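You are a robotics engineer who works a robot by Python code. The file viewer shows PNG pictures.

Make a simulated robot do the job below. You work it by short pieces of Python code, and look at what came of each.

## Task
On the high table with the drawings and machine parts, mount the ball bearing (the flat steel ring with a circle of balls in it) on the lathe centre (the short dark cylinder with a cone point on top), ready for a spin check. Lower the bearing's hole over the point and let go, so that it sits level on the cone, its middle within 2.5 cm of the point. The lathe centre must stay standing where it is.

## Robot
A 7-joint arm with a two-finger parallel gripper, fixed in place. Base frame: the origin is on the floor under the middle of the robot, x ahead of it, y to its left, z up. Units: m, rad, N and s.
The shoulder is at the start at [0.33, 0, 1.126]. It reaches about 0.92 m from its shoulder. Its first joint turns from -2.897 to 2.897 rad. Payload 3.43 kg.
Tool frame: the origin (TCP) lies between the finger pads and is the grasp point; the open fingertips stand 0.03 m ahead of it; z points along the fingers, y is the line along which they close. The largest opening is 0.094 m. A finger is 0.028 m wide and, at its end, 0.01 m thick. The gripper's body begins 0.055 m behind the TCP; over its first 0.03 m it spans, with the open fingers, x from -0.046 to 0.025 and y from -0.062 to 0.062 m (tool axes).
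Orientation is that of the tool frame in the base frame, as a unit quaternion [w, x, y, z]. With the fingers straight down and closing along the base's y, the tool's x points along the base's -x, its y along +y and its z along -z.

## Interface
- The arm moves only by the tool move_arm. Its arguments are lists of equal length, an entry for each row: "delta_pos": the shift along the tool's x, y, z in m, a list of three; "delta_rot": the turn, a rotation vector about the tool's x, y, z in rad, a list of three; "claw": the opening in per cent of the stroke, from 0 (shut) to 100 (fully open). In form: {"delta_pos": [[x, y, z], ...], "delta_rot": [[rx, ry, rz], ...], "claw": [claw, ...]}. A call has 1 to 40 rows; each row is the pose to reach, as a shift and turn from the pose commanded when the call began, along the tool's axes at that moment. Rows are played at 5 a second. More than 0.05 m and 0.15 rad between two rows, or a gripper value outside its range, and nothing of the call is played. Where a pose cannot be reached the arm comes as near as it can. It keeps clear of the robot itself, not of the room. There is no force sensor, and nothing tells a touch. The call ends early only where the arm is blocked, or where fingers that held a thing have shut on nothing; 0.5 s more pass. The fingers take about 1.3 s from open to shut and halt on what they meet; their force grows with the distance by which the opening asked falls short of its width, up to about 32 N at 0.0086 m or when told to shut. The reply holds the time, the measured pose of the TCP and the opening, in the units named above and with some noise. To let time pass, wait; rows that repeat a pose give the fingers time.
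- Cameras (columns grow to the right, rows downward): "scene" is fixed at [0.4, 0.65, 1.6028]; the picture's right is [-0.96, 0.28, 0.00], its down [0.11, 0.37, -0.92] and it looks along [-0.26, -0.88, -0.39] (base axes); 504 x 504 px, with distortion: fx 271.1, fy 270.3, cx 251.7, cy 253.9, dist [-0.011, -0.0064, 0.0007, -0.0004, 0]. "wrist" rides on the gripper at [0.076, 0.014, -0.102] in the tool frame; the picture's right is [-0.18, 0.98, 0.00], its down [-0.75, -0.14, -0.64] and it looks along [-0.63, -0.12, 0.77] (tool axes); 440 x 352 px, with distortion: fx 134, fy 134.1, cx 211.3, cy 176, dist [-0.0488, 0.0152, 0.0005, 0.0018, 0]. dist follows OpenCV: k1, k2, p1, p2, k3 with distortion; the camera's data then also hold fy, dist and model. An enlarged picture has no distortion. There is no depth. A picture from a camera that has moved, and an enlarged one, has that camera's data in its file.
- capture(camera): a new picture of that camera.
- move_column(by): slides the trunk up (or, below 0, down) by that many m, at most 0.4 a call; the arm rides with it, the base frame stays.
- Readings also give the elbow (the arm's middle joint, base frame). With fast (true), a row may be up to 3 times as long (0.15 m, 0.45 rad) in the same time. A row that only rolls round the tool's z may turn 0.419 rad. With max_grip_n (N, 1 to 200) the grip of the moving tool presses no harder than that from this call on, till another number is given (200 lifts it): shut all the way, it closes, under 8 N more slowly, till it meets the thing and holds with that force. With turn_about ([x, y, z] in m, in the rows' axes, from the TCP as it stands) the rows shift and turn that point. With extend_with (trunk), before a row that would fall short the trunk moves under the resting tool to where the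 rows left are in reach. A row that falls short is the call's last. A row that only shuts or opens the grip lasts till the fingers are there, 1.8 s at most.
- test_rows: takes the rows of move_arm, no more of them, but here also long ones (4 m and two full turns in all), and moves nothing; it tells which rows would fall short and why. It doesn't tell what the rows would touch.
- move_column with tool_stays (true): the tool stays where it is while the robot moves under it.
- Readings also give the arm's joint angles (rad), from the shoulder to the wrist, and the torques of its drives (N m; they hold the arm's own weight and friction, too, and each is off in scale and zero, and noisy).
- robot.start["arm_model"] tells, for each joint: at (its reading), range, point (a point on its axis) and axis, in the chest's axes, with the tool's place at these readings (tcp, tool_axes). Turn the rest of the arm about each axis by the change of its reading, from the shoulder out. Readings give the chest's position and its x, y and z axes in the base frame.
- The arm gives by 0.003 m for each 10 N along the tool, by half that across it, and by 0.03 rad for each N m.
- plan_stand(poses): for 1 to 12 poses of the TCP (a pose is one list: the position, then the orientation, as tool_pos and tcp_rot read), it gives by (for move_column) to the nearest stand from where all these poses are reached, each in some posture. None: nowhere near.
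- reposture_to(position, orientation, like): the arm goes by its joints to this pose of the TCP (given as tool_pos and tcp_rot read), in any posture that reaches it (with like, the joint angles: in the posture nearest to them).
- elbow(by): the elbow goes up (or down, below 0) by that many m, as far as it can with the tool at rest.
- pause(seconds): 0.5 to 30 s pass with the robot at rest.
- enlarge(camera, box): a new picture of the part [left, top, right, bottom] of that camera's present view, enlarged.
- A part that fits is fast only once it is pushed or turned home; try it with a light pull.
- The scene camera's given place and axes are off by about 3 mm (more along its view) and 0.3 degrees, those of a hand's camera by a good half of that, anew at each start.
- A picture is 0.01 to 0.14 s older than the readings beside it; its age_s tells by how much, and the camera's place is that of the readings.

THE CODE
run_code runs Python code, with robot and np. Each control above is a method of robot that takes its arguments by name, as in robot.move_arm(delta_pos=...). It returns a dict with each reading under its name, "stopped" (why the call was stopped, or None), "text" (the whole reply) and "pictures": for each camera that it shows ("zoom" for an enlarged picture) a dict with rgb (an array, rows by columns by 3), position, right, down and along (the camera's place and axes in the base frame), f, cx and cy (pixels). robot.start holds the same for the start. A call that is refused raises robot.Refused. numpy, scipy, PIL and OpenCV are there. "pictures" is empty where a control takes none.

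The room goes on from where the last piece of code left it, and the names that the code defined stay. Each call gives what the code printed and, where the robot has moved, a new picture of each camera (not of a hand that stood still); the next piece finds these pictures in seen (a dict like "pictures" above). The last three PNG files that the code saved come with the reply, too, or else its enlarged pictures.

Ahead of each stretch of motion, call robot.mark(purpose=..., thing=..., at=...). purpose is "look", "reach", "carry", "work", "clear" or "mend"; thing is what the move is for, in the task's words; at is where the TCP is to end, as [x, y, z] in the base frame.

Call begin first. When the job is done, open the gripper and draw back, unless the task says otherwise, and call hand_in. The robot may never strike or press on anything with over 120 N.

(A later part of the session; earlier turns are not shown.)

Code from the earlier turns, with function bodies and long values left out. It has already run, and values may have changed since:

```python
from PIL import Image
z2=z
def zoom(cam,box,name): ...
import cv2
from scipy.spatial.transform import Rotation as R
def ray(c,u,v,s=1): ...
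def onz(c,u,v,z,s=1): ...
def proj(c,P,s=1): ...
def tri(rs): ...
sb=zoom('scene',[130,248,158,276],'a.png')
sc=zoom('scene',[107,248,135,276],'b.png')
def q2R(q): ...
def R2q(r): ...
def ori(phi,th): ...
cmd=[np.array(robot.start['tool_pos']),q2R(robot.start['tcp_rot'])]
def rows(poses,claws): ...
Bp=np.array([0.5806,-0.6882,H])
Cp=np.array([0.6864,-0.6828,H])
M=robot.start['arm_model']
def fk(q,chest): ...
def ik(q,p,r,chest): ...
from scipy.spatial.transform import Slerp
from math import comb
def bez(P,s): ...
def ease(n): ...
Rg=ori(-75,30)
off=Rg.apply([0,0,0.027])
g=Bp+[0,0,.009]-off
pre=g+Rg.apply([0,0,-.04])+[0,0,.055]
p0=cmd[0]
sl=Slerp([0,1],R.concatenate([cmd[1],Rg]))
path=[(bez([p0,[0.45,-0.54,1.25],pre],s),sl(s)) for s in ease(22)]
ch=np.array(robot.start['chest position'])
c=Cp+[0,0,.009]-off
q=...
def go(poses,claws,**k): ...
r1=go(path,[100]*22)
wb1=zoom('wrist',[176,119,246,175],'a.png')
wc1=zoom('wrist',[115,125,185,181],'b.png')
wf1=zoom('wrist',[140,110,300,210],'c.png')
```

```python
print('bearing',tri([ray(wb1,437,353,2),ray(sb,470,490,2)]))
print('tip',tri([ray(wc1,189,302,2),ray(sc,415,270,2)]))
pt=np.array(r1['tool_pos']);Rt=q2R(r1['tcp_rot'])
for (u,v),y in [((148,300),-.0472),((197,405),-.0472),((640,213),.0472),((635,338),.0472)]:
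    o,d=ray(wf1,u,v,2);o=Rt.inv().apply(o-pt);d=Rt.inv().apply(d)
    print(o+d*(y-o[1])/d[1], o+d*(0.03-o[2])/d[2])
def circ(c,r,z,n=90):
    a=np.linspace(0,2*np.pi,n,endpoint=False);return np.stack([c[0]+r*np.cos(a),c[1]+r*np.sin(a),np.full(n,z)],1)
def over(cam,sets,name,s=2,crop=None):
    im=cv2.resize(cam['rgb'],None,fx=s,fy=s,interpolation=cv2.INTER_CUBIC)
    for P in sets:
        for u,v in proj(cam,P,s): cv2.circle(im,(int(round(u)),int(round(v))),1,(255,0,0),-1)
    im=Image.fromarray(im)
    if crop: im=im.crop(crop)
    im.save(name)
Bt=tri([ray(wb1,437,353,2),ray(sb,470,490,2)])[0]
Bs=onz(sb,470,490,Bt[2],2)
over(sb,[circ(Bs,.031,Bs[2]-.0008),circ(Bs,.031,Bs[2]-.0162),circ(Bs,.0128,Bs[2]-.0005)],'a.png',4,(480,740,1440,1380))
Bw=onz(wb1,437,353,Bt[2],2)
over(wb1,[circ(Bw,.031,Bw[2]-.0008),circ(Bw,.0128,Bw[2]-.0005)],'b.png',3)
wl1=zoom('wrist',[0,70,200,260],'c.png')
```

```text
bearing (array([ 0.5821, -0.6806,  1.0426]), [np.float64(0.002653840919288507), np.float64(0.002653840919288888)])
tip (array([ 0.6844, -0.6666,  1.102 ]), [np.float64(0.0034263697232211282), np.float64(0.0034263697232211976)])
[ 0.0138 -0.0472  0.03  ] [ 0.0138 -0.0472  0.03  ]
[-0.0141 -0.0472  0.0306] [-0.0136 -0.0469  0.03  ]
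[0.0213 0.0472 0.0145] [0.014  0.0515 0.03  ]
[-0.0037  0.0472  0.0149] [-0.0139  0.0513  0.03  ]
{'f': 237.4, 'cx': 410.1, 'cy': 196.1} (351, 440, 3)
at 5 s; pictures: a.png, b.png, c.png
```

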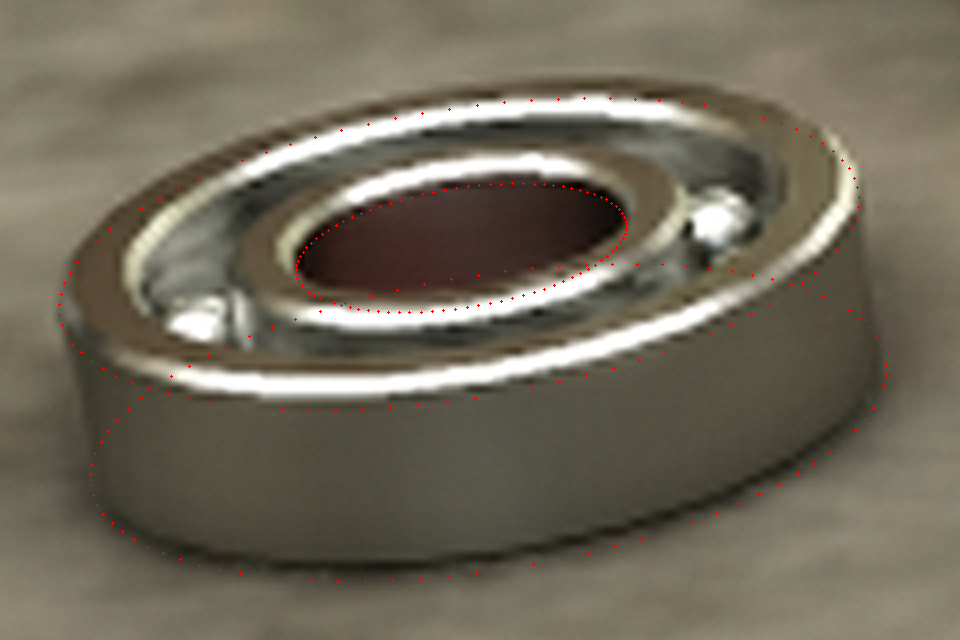

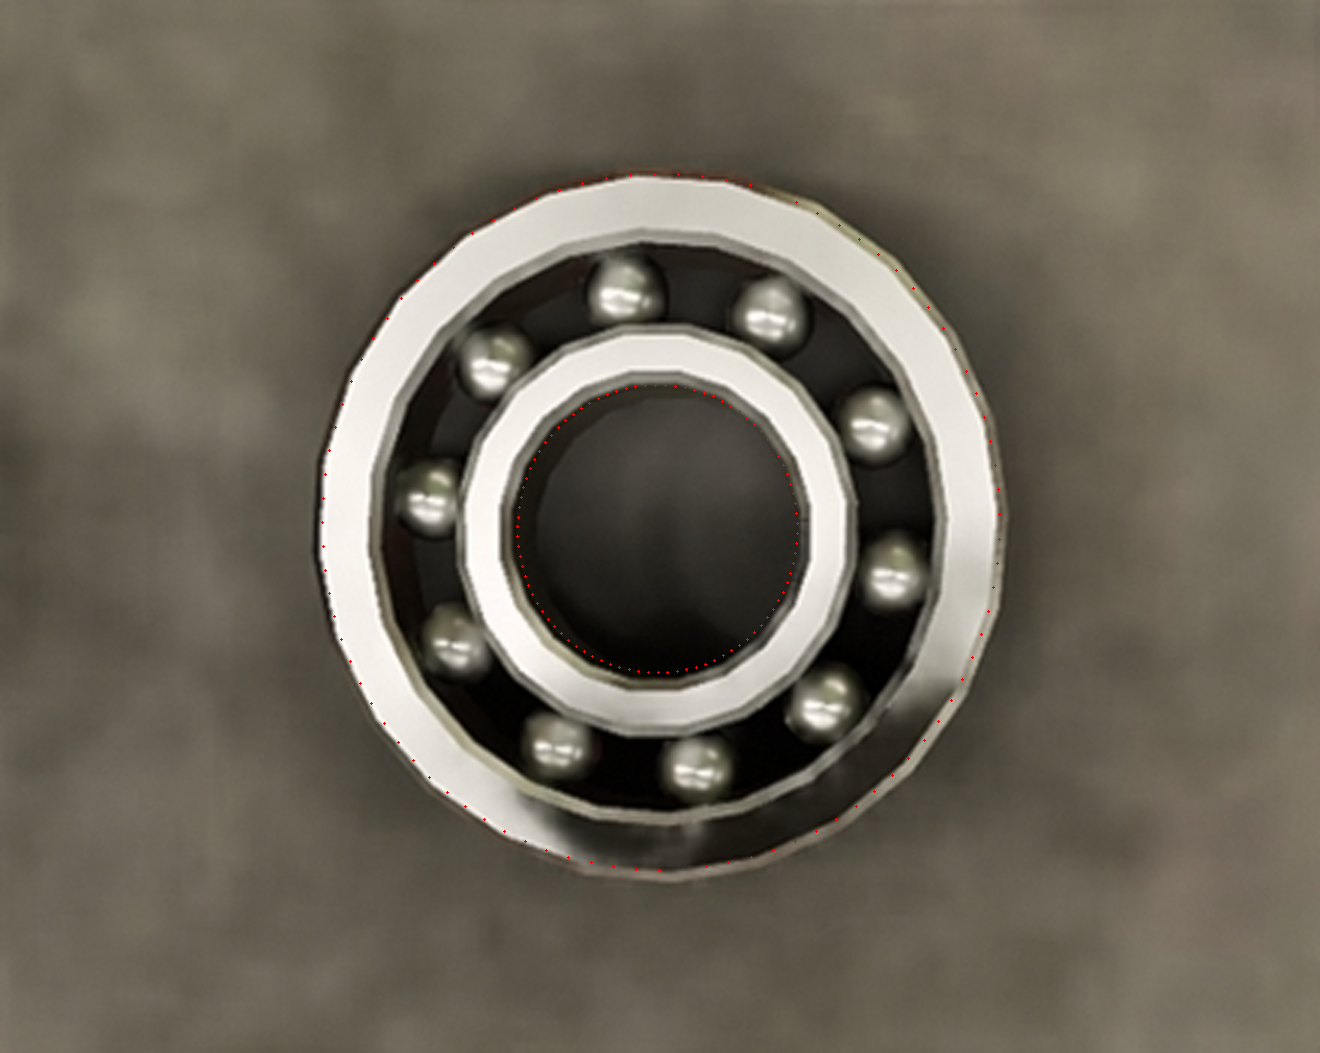

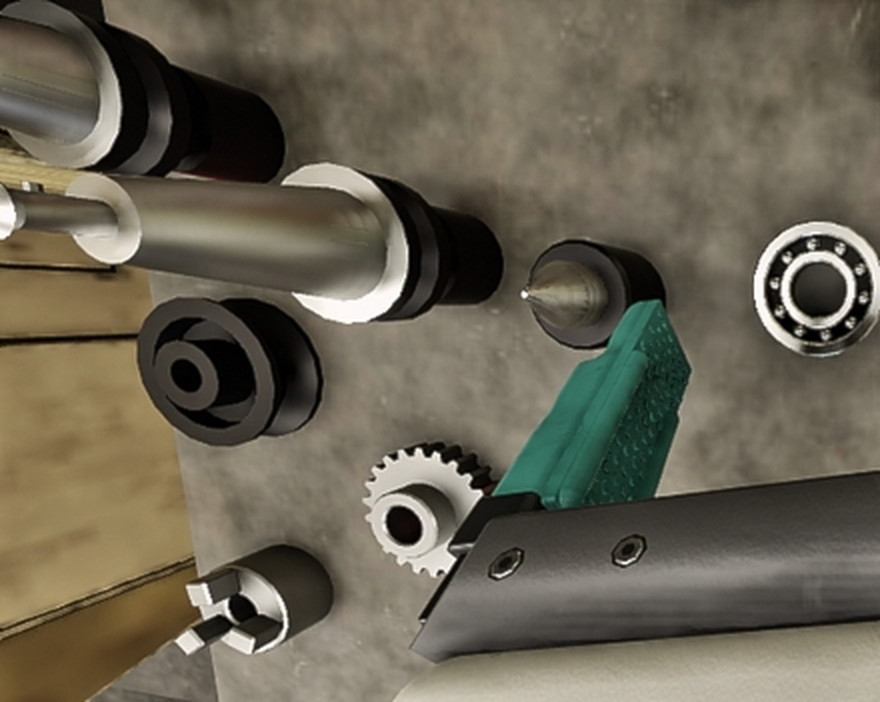

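```python
wp1=zoom('wrist',[20,140,90,196],'a.png')
wg1=zoom('wrist',[70,180,140,236],'b.png')
wu1=zoom('wrist',[150,12,220,68],'c.png')
```

```text
{'f': 799.5, 'cx': 1190.8, 'cy': 225.8} (351, 440, 3)
{'f': 780.8, 'cx': 861.8, 'cy': -18.6} (351, 440, 3)
{'f': 781.3, 'cx': 382.0, 'cy': 997.3} (351, 440, 3)
at 5 s; pictures: a.png, b.png, c.png
```

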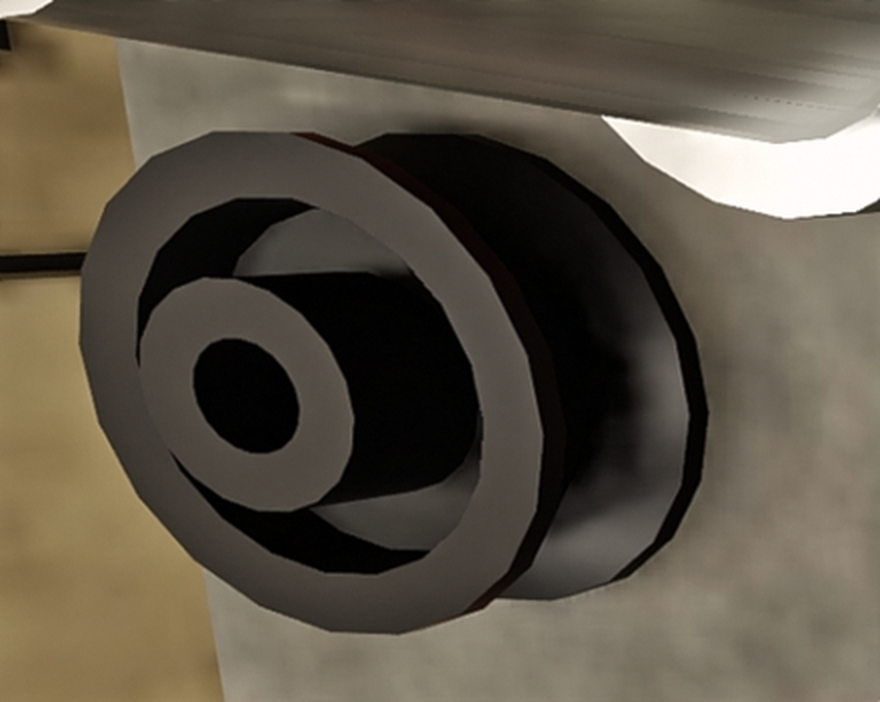

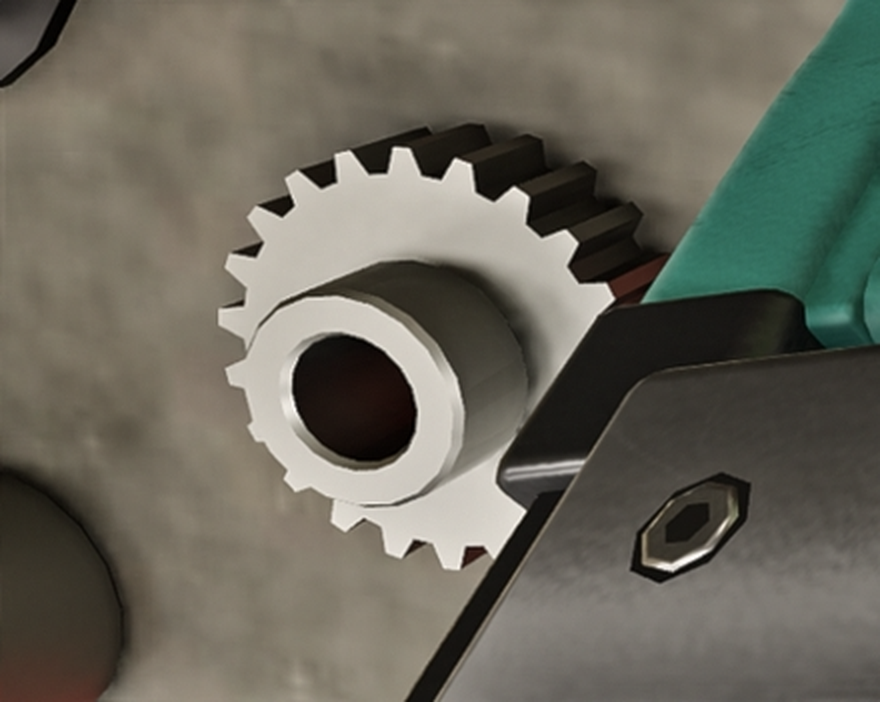

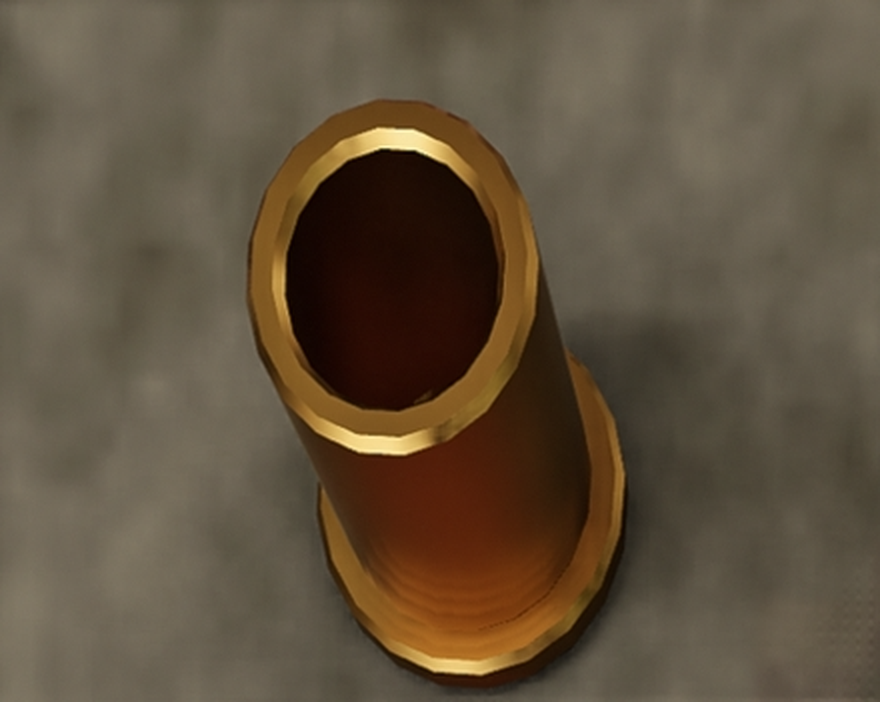

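```python
im=cv2.resize(z2['rgb'],None,fx=4,fy=4,interpolation=cv2.INTER_CUBIC)
Image.fromarray(im[900:1500,300:1400]).save('a.png')
Image.fromarray(im[300:1100,1000:2000]).save('b.png')
```

```text
at 5 s; pictures: a.png, b.png
```

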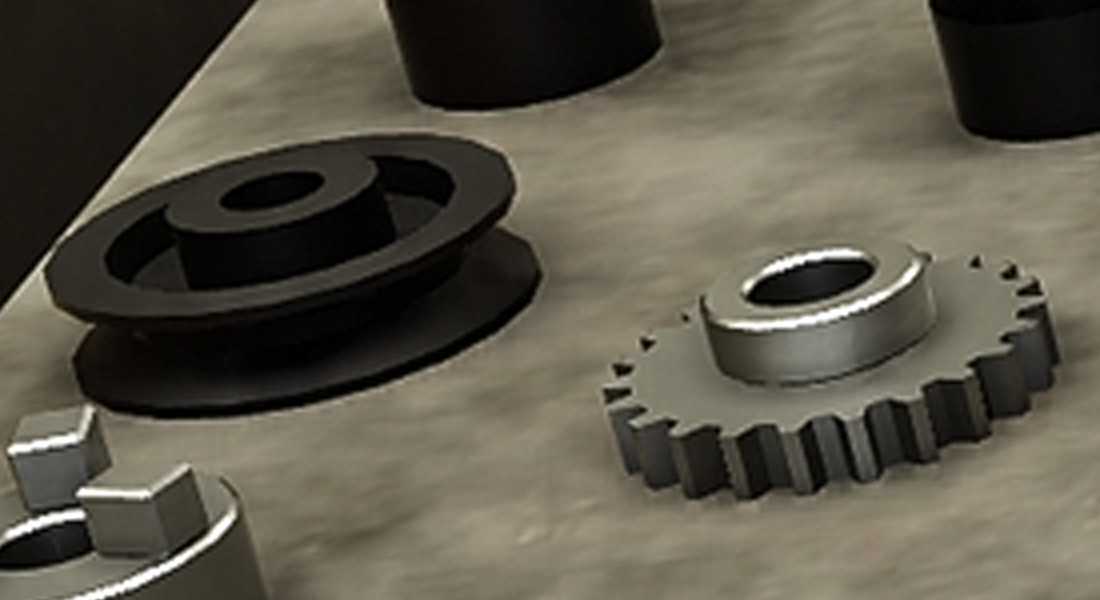

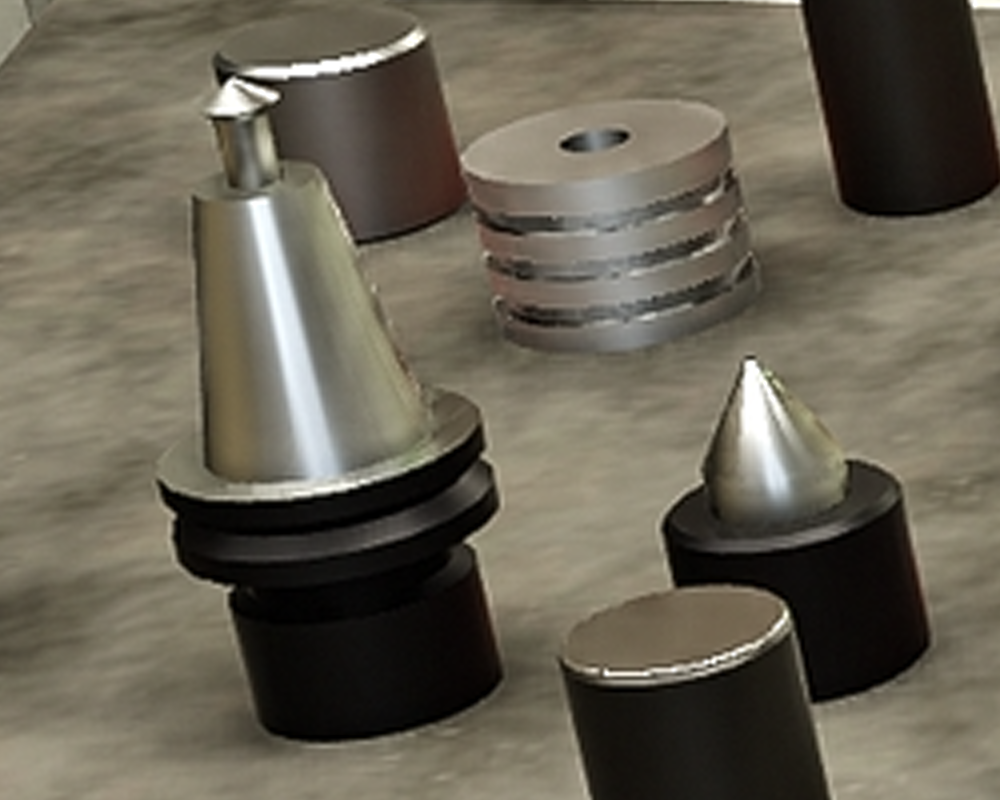

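```python
from scipy.optimize import least_squares
def adj(c,dp,dr):
    c=dict(c);Rr=R.from_rotvec(dr);c['position']=np.array(c['position'])+dp
    for k in('right','down','along'):c[k]=Rr.apply(c[k])
    return c
obs=dict(bear=[(wb1,438,353,2,.7),(sb,470,485,2,.7)],
 tip=[(wc1,189,302,2,.7),(sc,415,270,2,.7)],
 pul=[(wp1,247,396,2,1),(z2,300+272,900+191,4,.4)],
 gear=[(wg1,348,400,2,1),(z2,300+810,900+279,4,.4)],
 bush=[(wu1,390,271,2,1),(sb,196,90,2,.7)],
 hold=[(wl1,104,219,2,1.5),(z2,1000+257,300+180,4,1)])
names=list(obs)
X0=np.array([tri([ray(*o[:4]) for o in obs[n]])[0] for n in names])
def res(x):
    out=[x[0:3]/.004,x[3:6]/.0052,x[6:9]/.002,x[9:12]/.003]
    for i,n in enumerate(names):
        P=x[13+3*i:16+3*i]
        for j,(c,u,v,s,sg) in enumerate(obs[n]):
            cc=adj(c,x[6:9],x[9:12]) if j==0 else adj(c,x[0:3],x[3:6])
            out.append((proj(cc,P,s)[0]-[u,v])/s/sg)
    cc=adj(wf1,x[6:9],x[9:12])
    for (u,v),(a,b) in [((148,300),(1,-1)),((197,405),(-1,-1)),((640,213),(1,1)),((635,338),(-1,1))]:
        out.append((proj(cc,pt+Rt.apply([a*.0138,b*(.0472+x[12]),.03]),2)[0]-[u,v])/2/1.2)
    out.append([x[12]/.002])
    return np.concatenate(out)
S=least_squares(res,np.r_[np.zeros(13),X0.ravel()],x_scale=.001)
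sd=np.sqrt(np.diag(np.linalg.inv(S.jac.T@S.jac)))
print(S.cost,S.x[:13],S.fun.round(1))
for i,n in enumerate(names):print(n,X0[i],S.x[13+3*i:16+3*i],sd[13+3*i:16+3*i])
xs=S.x.copy()
Bt=xs[13:16];T=xs[16:19]
sbc=adj(sb,xs[:3],xs[3:6]);scc=adj(sc,xs[:3],xs[3:6])
Ht=Bt[2]-.016
over(sbc,[circ(Bt,.031,Bt[2]-.0008),circ(Bt,.031,Ht+.0008),circ(Bt,.0128,Bt[2]-.0008)],'a.png',4,(480,740,1440,1380))
cs=[circ(T,.025,Ht),circ(T,.025,Ht+.034),circ(T,.0145,Ht+.036),circ(T,.0145,T[2]-.025),T[None]]
over(scc,cs,'b.png',4,(480,480,1440,1560))
over(adj(wc1,xs[6:9],xs[9:12]),cs,'c.png',3)
```

```text
1.900962678423908 [ 0.0022 -0.      0.0012 -0.0019 -0.0012  0.0032  0.0019  0.0006 -0.0008
  0.     -0.001   0.0004  0.0018] [ 0.5 -0.   0.3 -0.4 -0.2  0.6  1.   0.3 -0.4  0.  -0.3  0.1 -0.   0.
  0.  -0.   0.1  0.  -0.2 -0.1 -0.  -0.   0.   0.   0.   0.  -0.  -0.
 -0.1 -0.   0.1  0.  -0.2 -0.   0.2  0.4  0.1 -0.3 -0.2  0.2 -0.3  0.3
  0.1 -0.2  0.9]
bear [ 0.5819 -0.6806  1.0435] [ 0.5862 -0.6796  1.0479] [0.0004 0.0004 0.0019]
tip [ 0.6844 -0.6666  1.102 ] [ 0.6886 -0.6662  1.1042] [0.0006 0.0004 0.0018]
pul [ 0.8999 -0.6058  1.0591] [ 0.9051 -0.6053  1.0604] [0.0012 0.0009 0.002 ]
gear [ 0.7885 -0.5378  1.0569] [ 0.7928 -0.5374  1.0585] [0.0009 0.0008 0.0019]
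bush [ 0.6368 -0.8315  1.063 ] [ 0.6405 -0.8274  1.0678] [0.0007 0.0012 0.0022]
hold [ 0.7721 -0.6773  1.1501] [ 0.7777 -0.6771  1.1511] [0.0011 0.001  0.0019]
at 5 s; pictures: a.png, b.png, c.png
```

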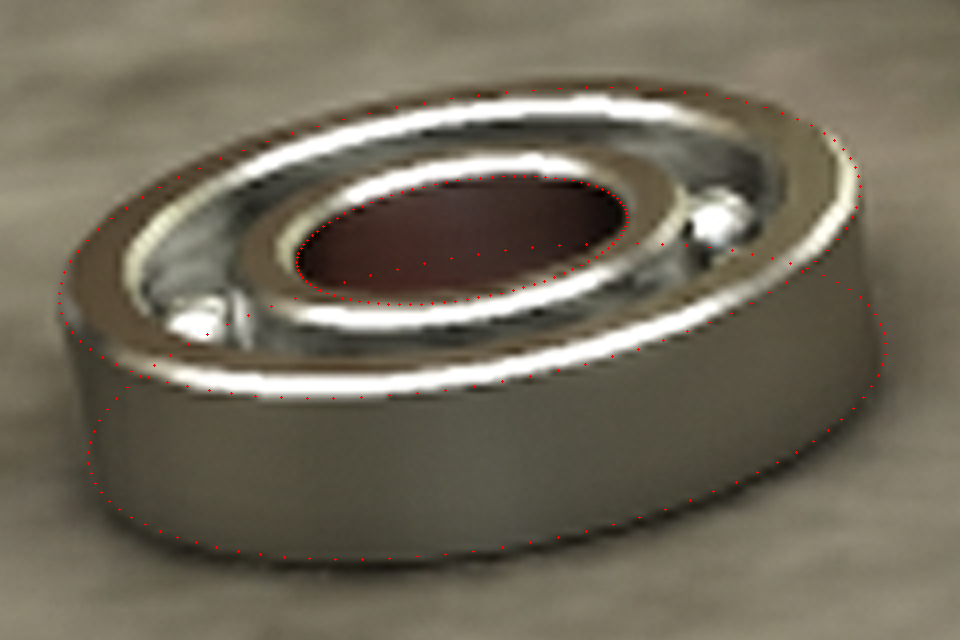

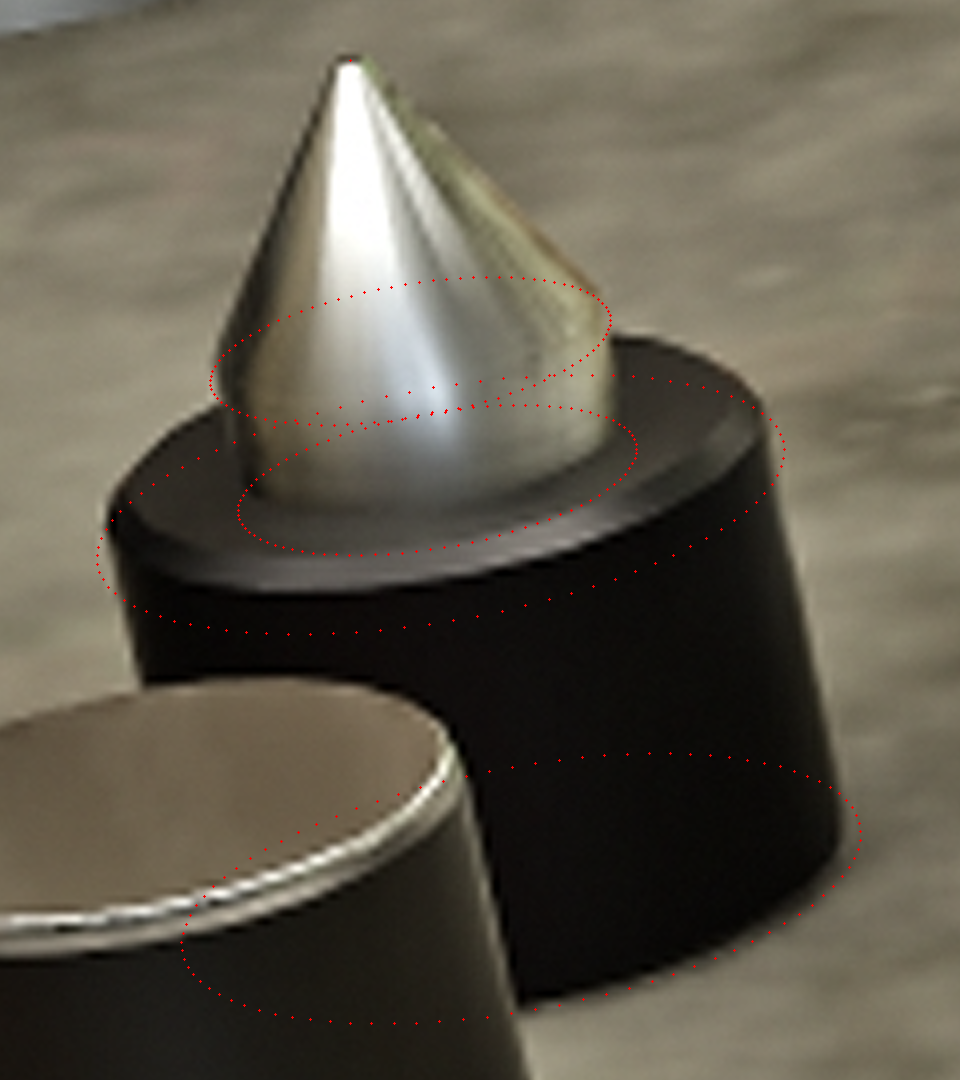

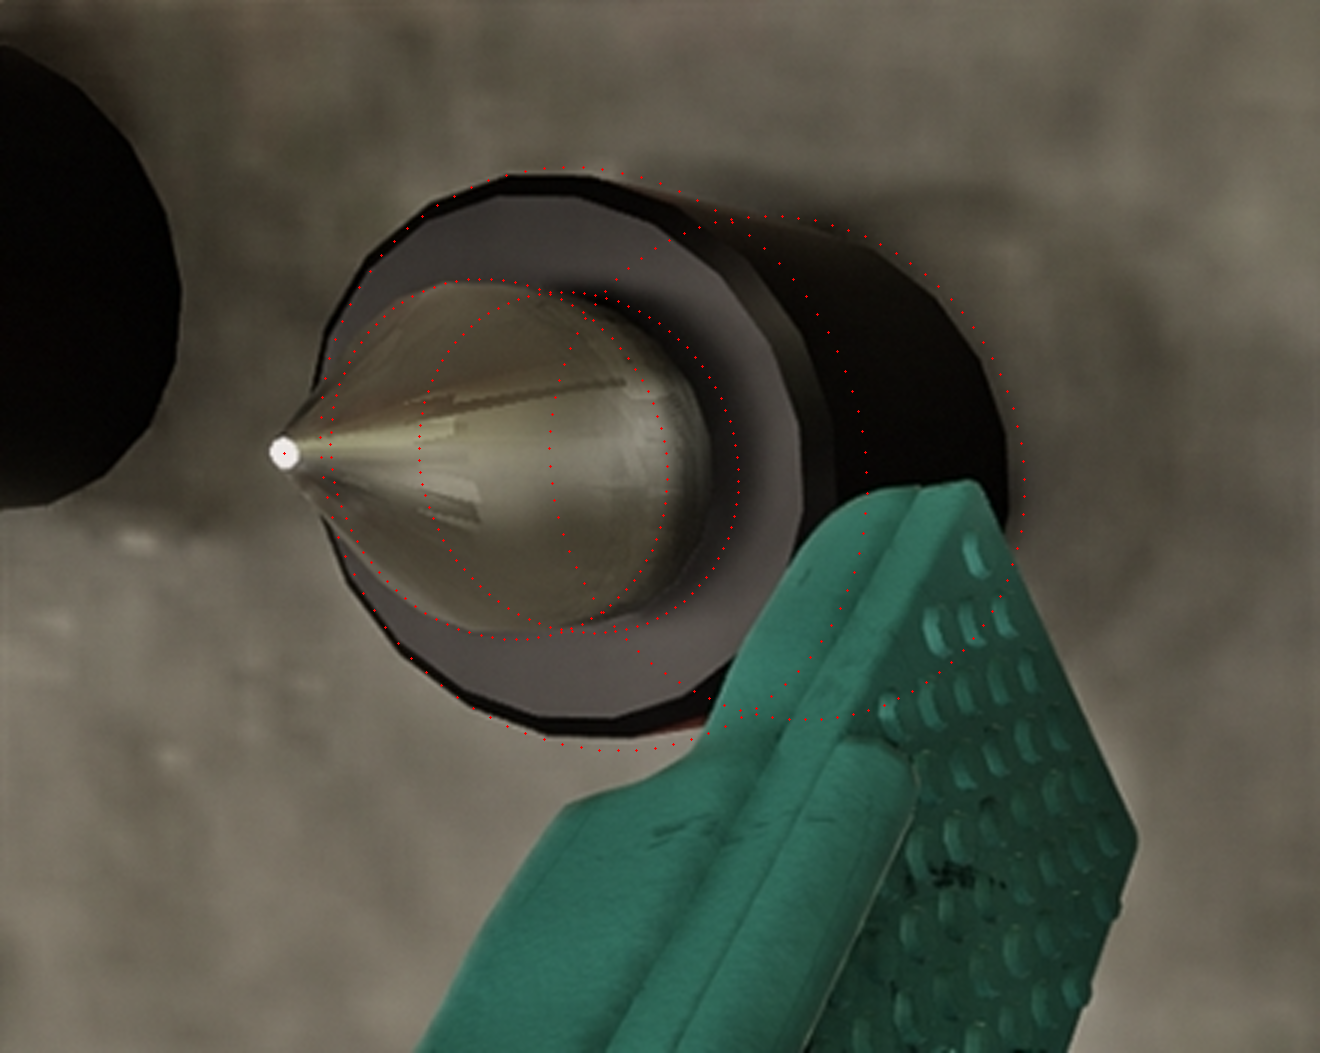

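```python
cam_dp=Rt.inv().apply(xs[6:9]);cam_dr=Rt.inv().apply(xs[9:12])
def wadj(c,r): Rr=q2R(r['tcp_rot']);return adj(c,Rr.apply(cam_dp),Rr.apply(cam_dr))
rv=np.array([np.cos(np.radians(-75)),np.sin(np.radians(-75)),0])
g=np.array([Bt[0],Bt[1],Ht+.0025+.033])-.008*rv
gc=g-np.array([.001,-.0002,-.0005])
robot.mark(purpose='reach',thing='ball bearing',at=g.round(4).tolist())
p0=cmd[0];ss=ease(7)
r2=go([(bez([p0,gc+[0,0,.035],gc],s),Rg) for s in ss],np.interp(np.arange(1,8),[0,4],[100,82]))
wb2=zoom('wrist',[150,105,290,217],'a.png')
over(wadj(wb2,r2),[circ(Bt,.031,Bt[2]-.0008),circ(Bt,.0128,Bt[2]-.0008)],'a.png',3)
```

```text
t: 7.1
tool_pos: [0.583, -0.6735, 1.0703]
tcp_rot: [0.159, 0.766, -0.589, 0.204]
width: 0.0775
joint angles: [0.613, 1.681, 1.436, 1.4, 1.824, 1.323, -0.73]
joint torques: [0.99, 35.78, -7.52, -1.27, 0.85, -0.43, 0.02]
elbow: [0.6084, -0.2426, 1.1727]
joints allow a turn about the tool's z of: [3.665, -2.793]
trunk travel left (down, up): [-0.321, 0.289]
chest position: [0.3298, -0.0003, 1.126]
chest axes: [[1.0, 0.0, -0.0002], [0.0, 1.0, 0.0001], [0.0002, -0.0001, 1.0]]
err [-0.0001 -0.0018  0.0024] [-0.0003  0.0033 -0.0029]
{'f': 411.0, 'cx': 193.0, 'cy': 223.0} (351, 440, 3)
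at 7 s; pictures: scene, wrist, a.png
```

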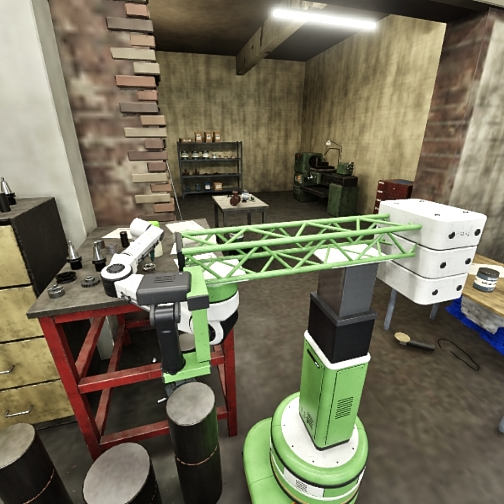

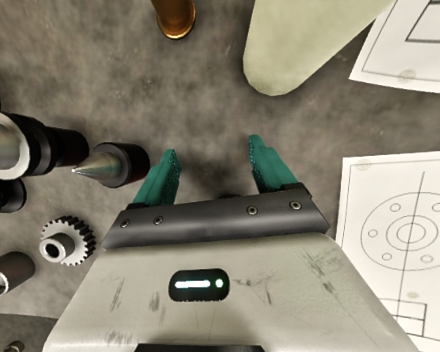

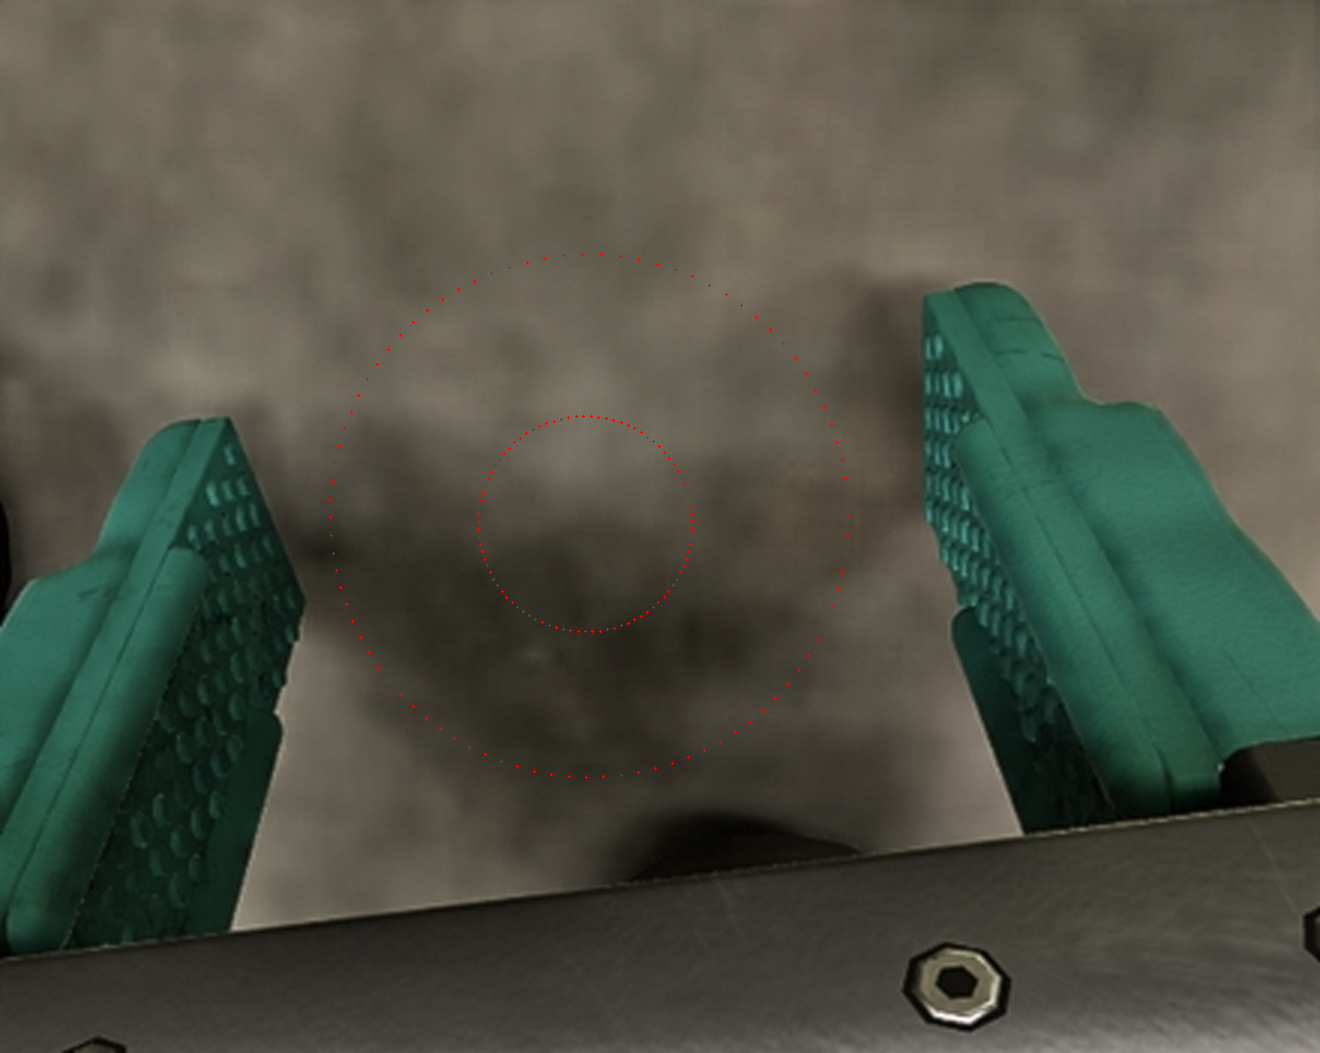

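```python
s3=zoom('scene',[110,225,190,305],'a.png')
w3=zoom('wrist',[190,165,270,229],'b.png')
w4=zoom('wrist',[0,60,220,300],'c.png')
c_=wadj(wb2,r2)
for u,v in [(632,878),(735,828),(860,852)]: print(onz(c_,u,v,Ht,3))
print(r2['stopped'])
```

```text
{'f': 1696.8, 'cx': 889.9, 'cy': 182.4} (504, 504, 3)
{'f': 725.6, 'cx': 117.5, 'cy': 59.8} (351, 440, 3)
{'f': 187.8, 'cx': 324.4, 'cy': 169.7} (351, 440, 3)
[ 0.576  -0.6309  1.0319]
[ 0.5629 -0.6398  1.0319]
[ 0.5458 -0.6385  1.0319]
None
at 7 s; pictures: a.png, b.png, c.png
```

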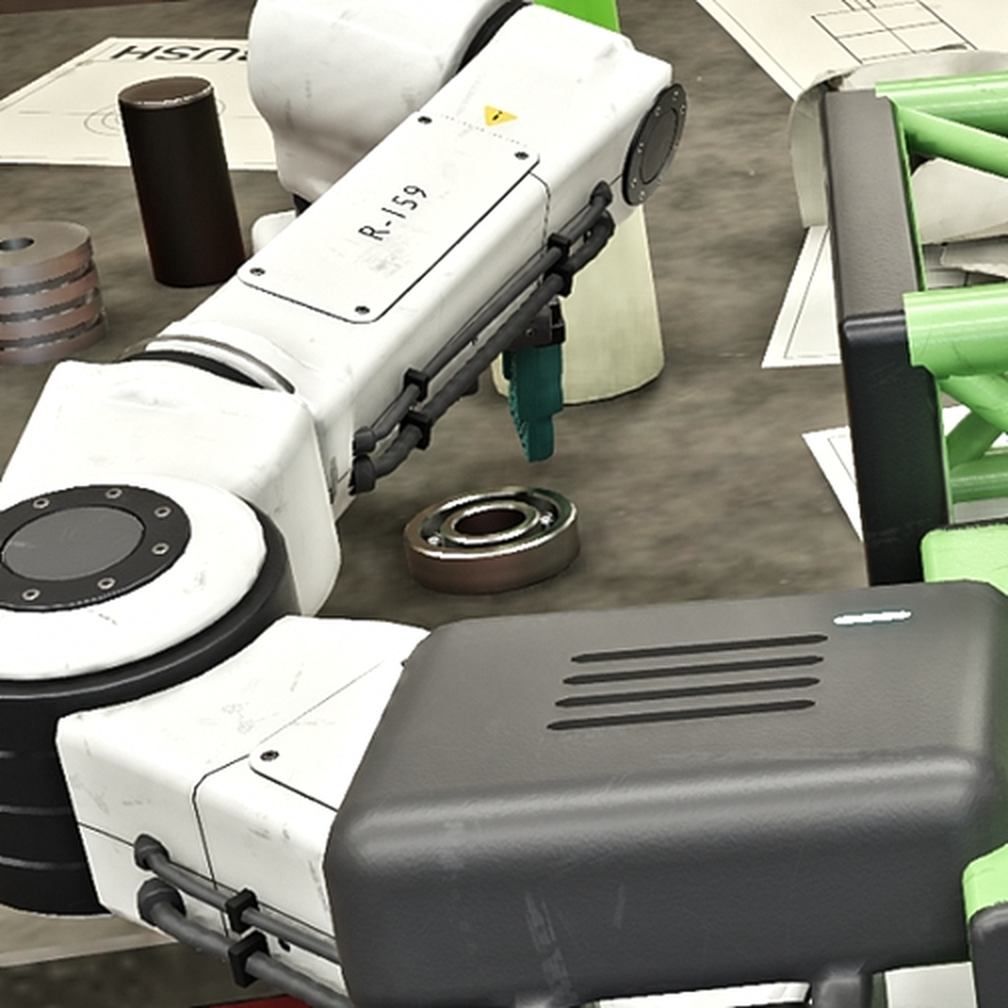

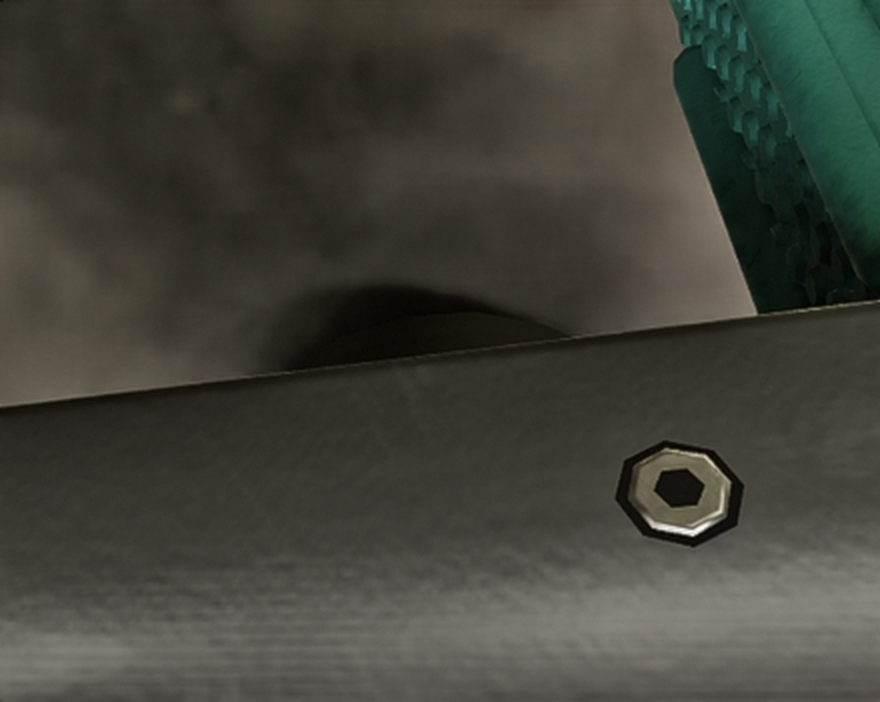

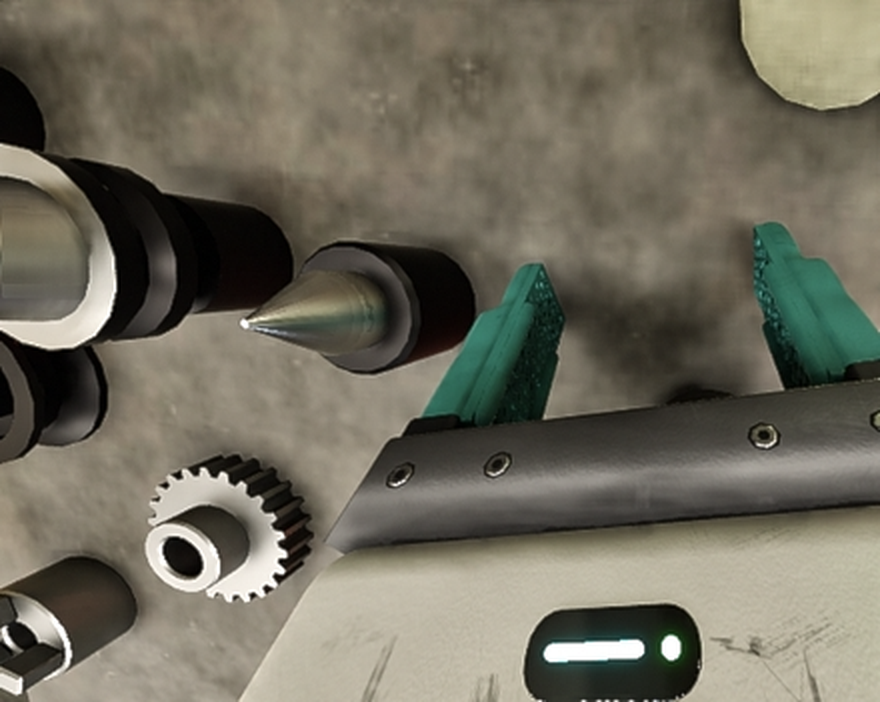

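```python
sb2=zoom('scene',[134,250,164,280],'a.png')
wc2=zoom('wrist',[60,135,150,207],'b.png')
wg2=zoom('wrist',[28,212,98,268],'c.png')
print(wc2['position'],wc2['along'],wb2['position'],wb2['along'])
print(proj(wadj(wc2,r2),T,2),proj(wadj(wg2,r2),xs[22:25],2))
```

```text
{'f': 4080.8, 'cx': 1799.6, 'cy': 84.7} (504, 504, 3)
{'f': 611.1, 'cx': 723.0, 'cy': 199.7} (351, 440, 3)
{'f': 795.9, 'cx': 1137.0, 'cy': -219.6} (351, 440, 3)
[ 0.5726 -0.691   1.1953] [ 0.0684  0.1881 -0.9798] [ 0.5726 -0.691   1.1953] [ 0.0684  0.1881 -0.9798]
[[145.1486 336.3777]] [[305.4876 467.4538]]
at 7 s; pictures: a.png, b.png, c.png
```

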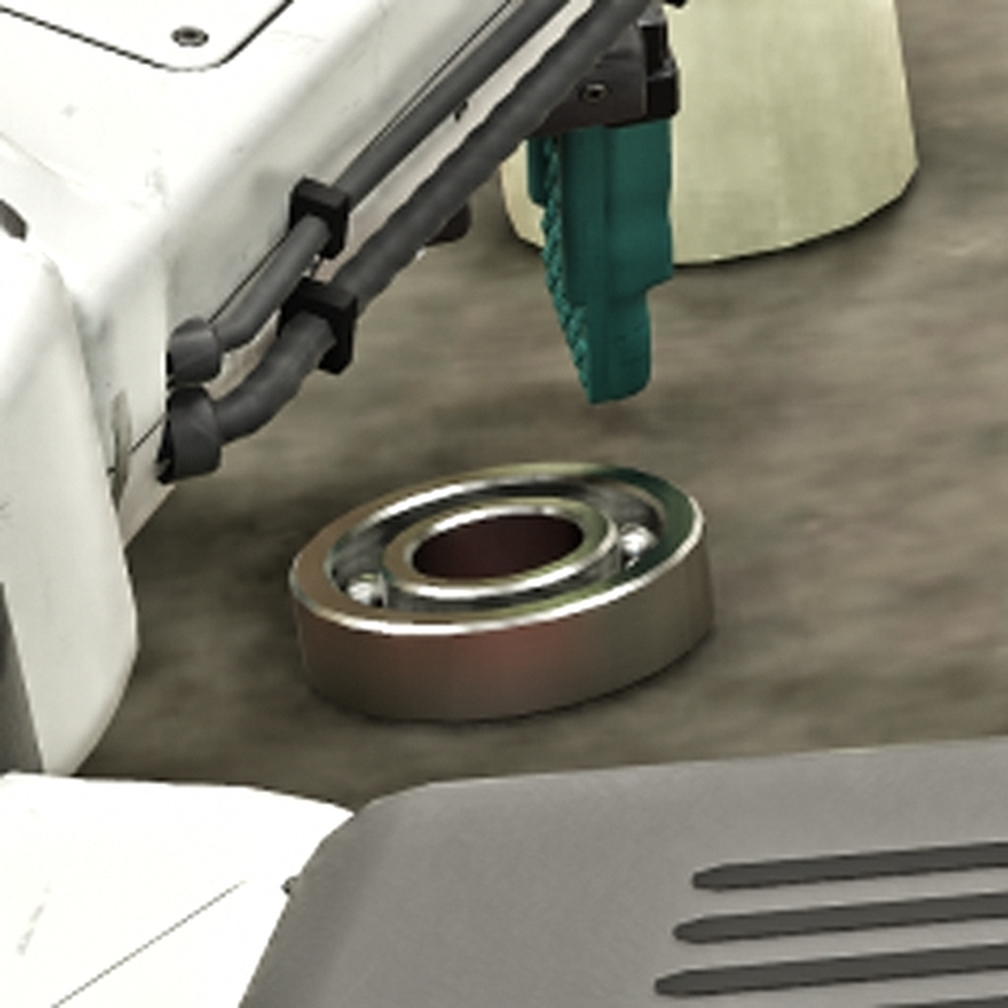

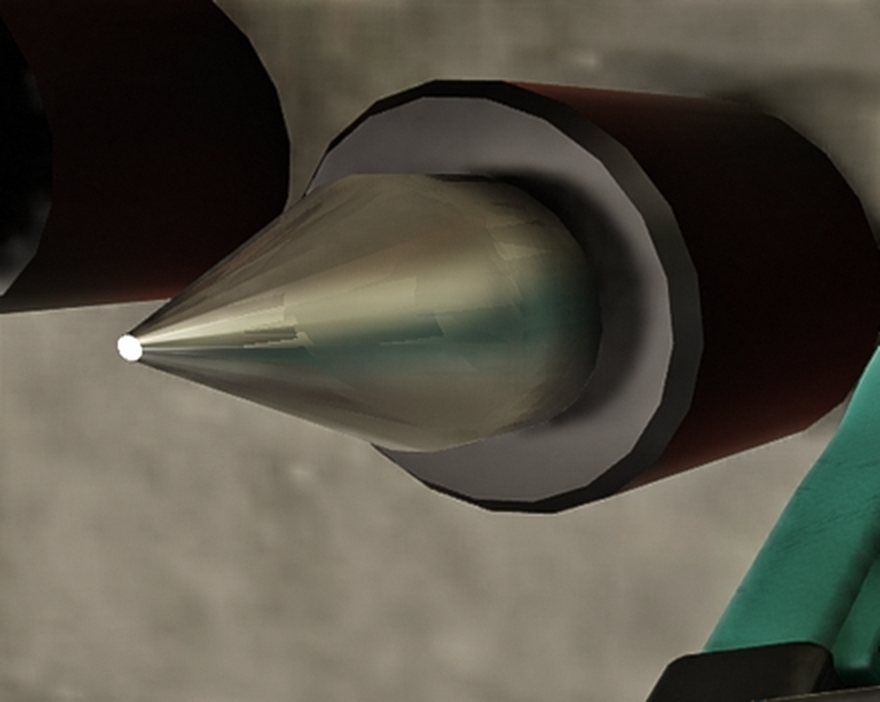

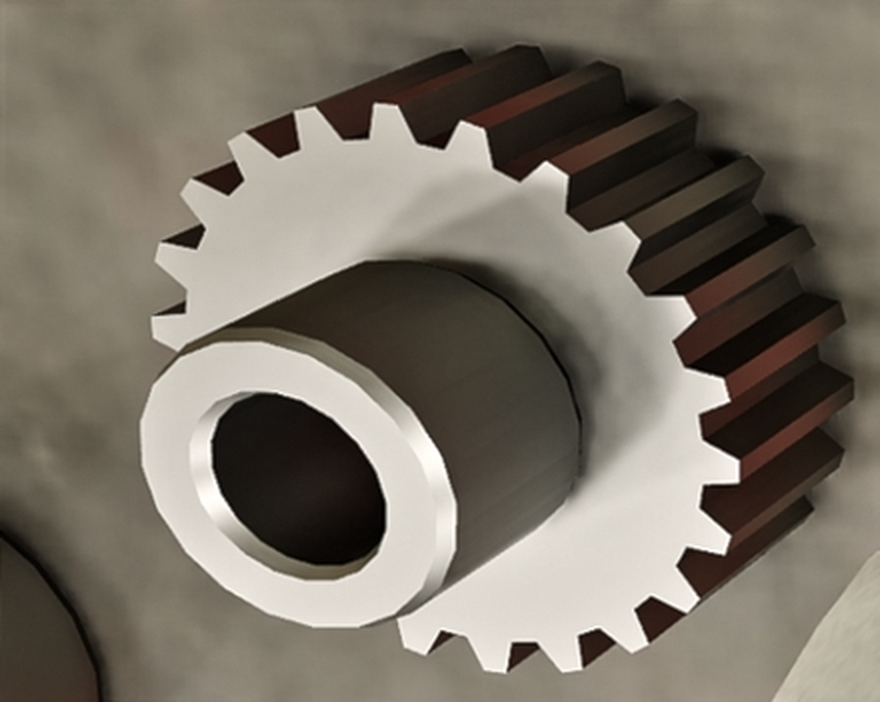

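```python
rr=[robot.capture(camera='wrist') for _ in range(3)]
for r_ in rr: print(r_.get('tool_pos'),r_.get('width'),r_['pictures']['wrist']['position'])
for r_ in (robot.start,r1,r2): print('fk',fk(r_['joint angles'],np.array(r_['chest position']))[0]-r_['tool_pos'])
views=[r1,r2]
obs2={n:[(0,)+obs[n][0],(-1,)+obs[n][1]] for n in names}
obs2['tip'].append((1,wc2,129,348,2,.7));obs2['gear'].append((1,wg2,290,484,2,1))
fing=[(0,wf1,148,300,2,1,-1,1.2),(0,wf1,197,405,2,-1,-1,1.2),(0,wf1,640,213,2,1,1,1.2),(0,wf1,635,338,2,-1,1,1.2),
      (1,wb2,230,418,3,1,-1,1),(1,wb2,304,602,3,-1,-1,1),(1,wb2,923,295,3,1,1,1),(1,wb2,925,518,3,-1,1,1)]
def campose(x,k):
    r_=views[k];o=13+3*len(names)+6*k
    return np.array(r_['tool_pos']),q2R(r_['tcp_rot']),x[o:o+3],x[o+3:o+6]
def camx(x,k,c):
    if k<0:return adj(c,x[0:3],x[3:6])
    p,Rr,dp,dr=campose(x,k)
    c=adj(c,Rr.apply(x[6:9]),Rr.apply(x[9:12]))
    return adj(c,dp+np.cross(dr,c['position']-p),dr)
def toolpt(x,k,v):
    p,Rr,dp,dr=campose(x,k);return p+dp+(R.from_rotvec(dr)*Rr).apply(v)
def res2(x):
    out=[x[0:3]/.004,x[3:6]/.0052,x[6:9]/.002,x[9:12]/.003,[x[12]/.002]]
    for k in range(len(views)):
        _,_,dp,dr=campose(x,k);out+=[dp/.0005,dr/.002]
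    for i,n in enumerate(names):
        for k,c,u,v,s,sg in obs2[n]: out.append((proj(camx(x,k,c),x[13+3*i:16+3*i],s)[0]-[u,v])/s/sg)
    for k,c,u,v,s,a,b,sg in fing:
        out.append((proj(camx(x,k,c),toolpt(x,k,[a*.0138,b*(views[k]['width']/2+x[12]),.03]),s)[0]-[u,v])/s/sg)
    out.append((proj(camx(x,-1,sb2),toolpt(x,1,[-.0138,r2['width']/2+x[12],.03]),2)[0]-[590,404])/2/1.5)
    return np.concatenate(out)
x0=np.r_[xs,np.zeros(12)];x0[6:9]=cam_dp;x0[9:12]=cam_dr
print('before',res2(x0)[-2:])
S=least_squares(res2,x0,x_scale=.001);x2=S.x
sd=np.sqrt(np.diag(np.linalg.inv(S.jac.T@S.jac)))
print(S.cost,x2[:13],x2[-12:],S.fun.round(1))
for i,n in enumerate(names):print(n,x2[13+3*i:16+3*i],sd[13+3*i:16+3*i])
Bn=onz(camx(x2,-1,sb2),499,542,x2[15],2);print('new',Bn)
over(camx(x2,-1,sb2),[circ(Bn,.031,Bn[2]-.0008),circ(Bn,.031,Bn[2]-.0152),circ(Bn,.0128,Bn[2]-.0008)],'a.png',4,(520,760,1500,1500))
over(camx(x2,1,w3),[circ(Bn,.031,Bn[2]-.0008),circ(Bn,.031,Bn[2]-.0152)],'b.png',2)
```

```text
None None [ 0.5726 -0.691   1.1953]
None None [ 0.5726 -0.691   1.1953]
None None [ 0.5726 -0.691   1.1953]
fk [ 0.0001 -0.0009  0.0025]
fk [-0.0016 -0.0007  0.0012]
fk [-0.0018  0.     -0.0019]
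before [2.3348 0.7788]
22.33392631783108 [ 0.0012 -0.0013  0.0001 -0.0016 -0.0012  0.0041 -0.0007 -0.0019  0.003
  0.002  -0.0002 -0.0008  0.0009] [-0.      0.0003  0.0004  0.0005 -0.0008  0.0003  0.     -0.0003 -0.0004
 -0.0003  0.0008 -0.0005] [ 0.3 -0.3  0.  -0.3 -0.2  0.8 -0.3 -0.9  1.5  0.7 -0.1 -0.3  0.4 -0.
  0.6  0.8  0.3 -0.4  0.1  0.  -0.6 -0.8 -0.1  0.4 -0.2  0.2 -0.  -0.3
  0.  -0.2  0.2  0.1 -0.1  0.1 -0.1  0.   0.  -0.  -0.  -0.1  0.1  0.
 -0.1  0.1 -0.1  0.1  0.  -0.1 -0.  -0.3 -0.   0.3  0.5  0.2  1.2  0.1
  2.  -1.2  2.3 -0.9  2.2 -0.6 -1.3  0.6  0.1  0.5 -0.8  0.4 -3.8  0.4
 -0. ]
bear [ 0.5863 -0.6801  1.0468] [0.0005 0.0005 0.0007]
tip [ 0.6886 -0.6666  1.103 ] [0.0005 0.0005 0.0008]
pul [ 0.9049 -0.6053  1.0594] [0.001  0.0009 0.0012]
gear [ 0.7926 -0.5376  1.0574] [0.0008 0.0008 0.001 ]
bush [ 0.6406 -0.8272  1.0668] [0.0007 0.0011 0.001 ]
hold [ 0.7776 -0.6774  1.1498] [0.0011 0.001  0.0011]
new [ 0.5542 -0.6121  1.0468]
at 7 s; pictures: a.png, b.png
```

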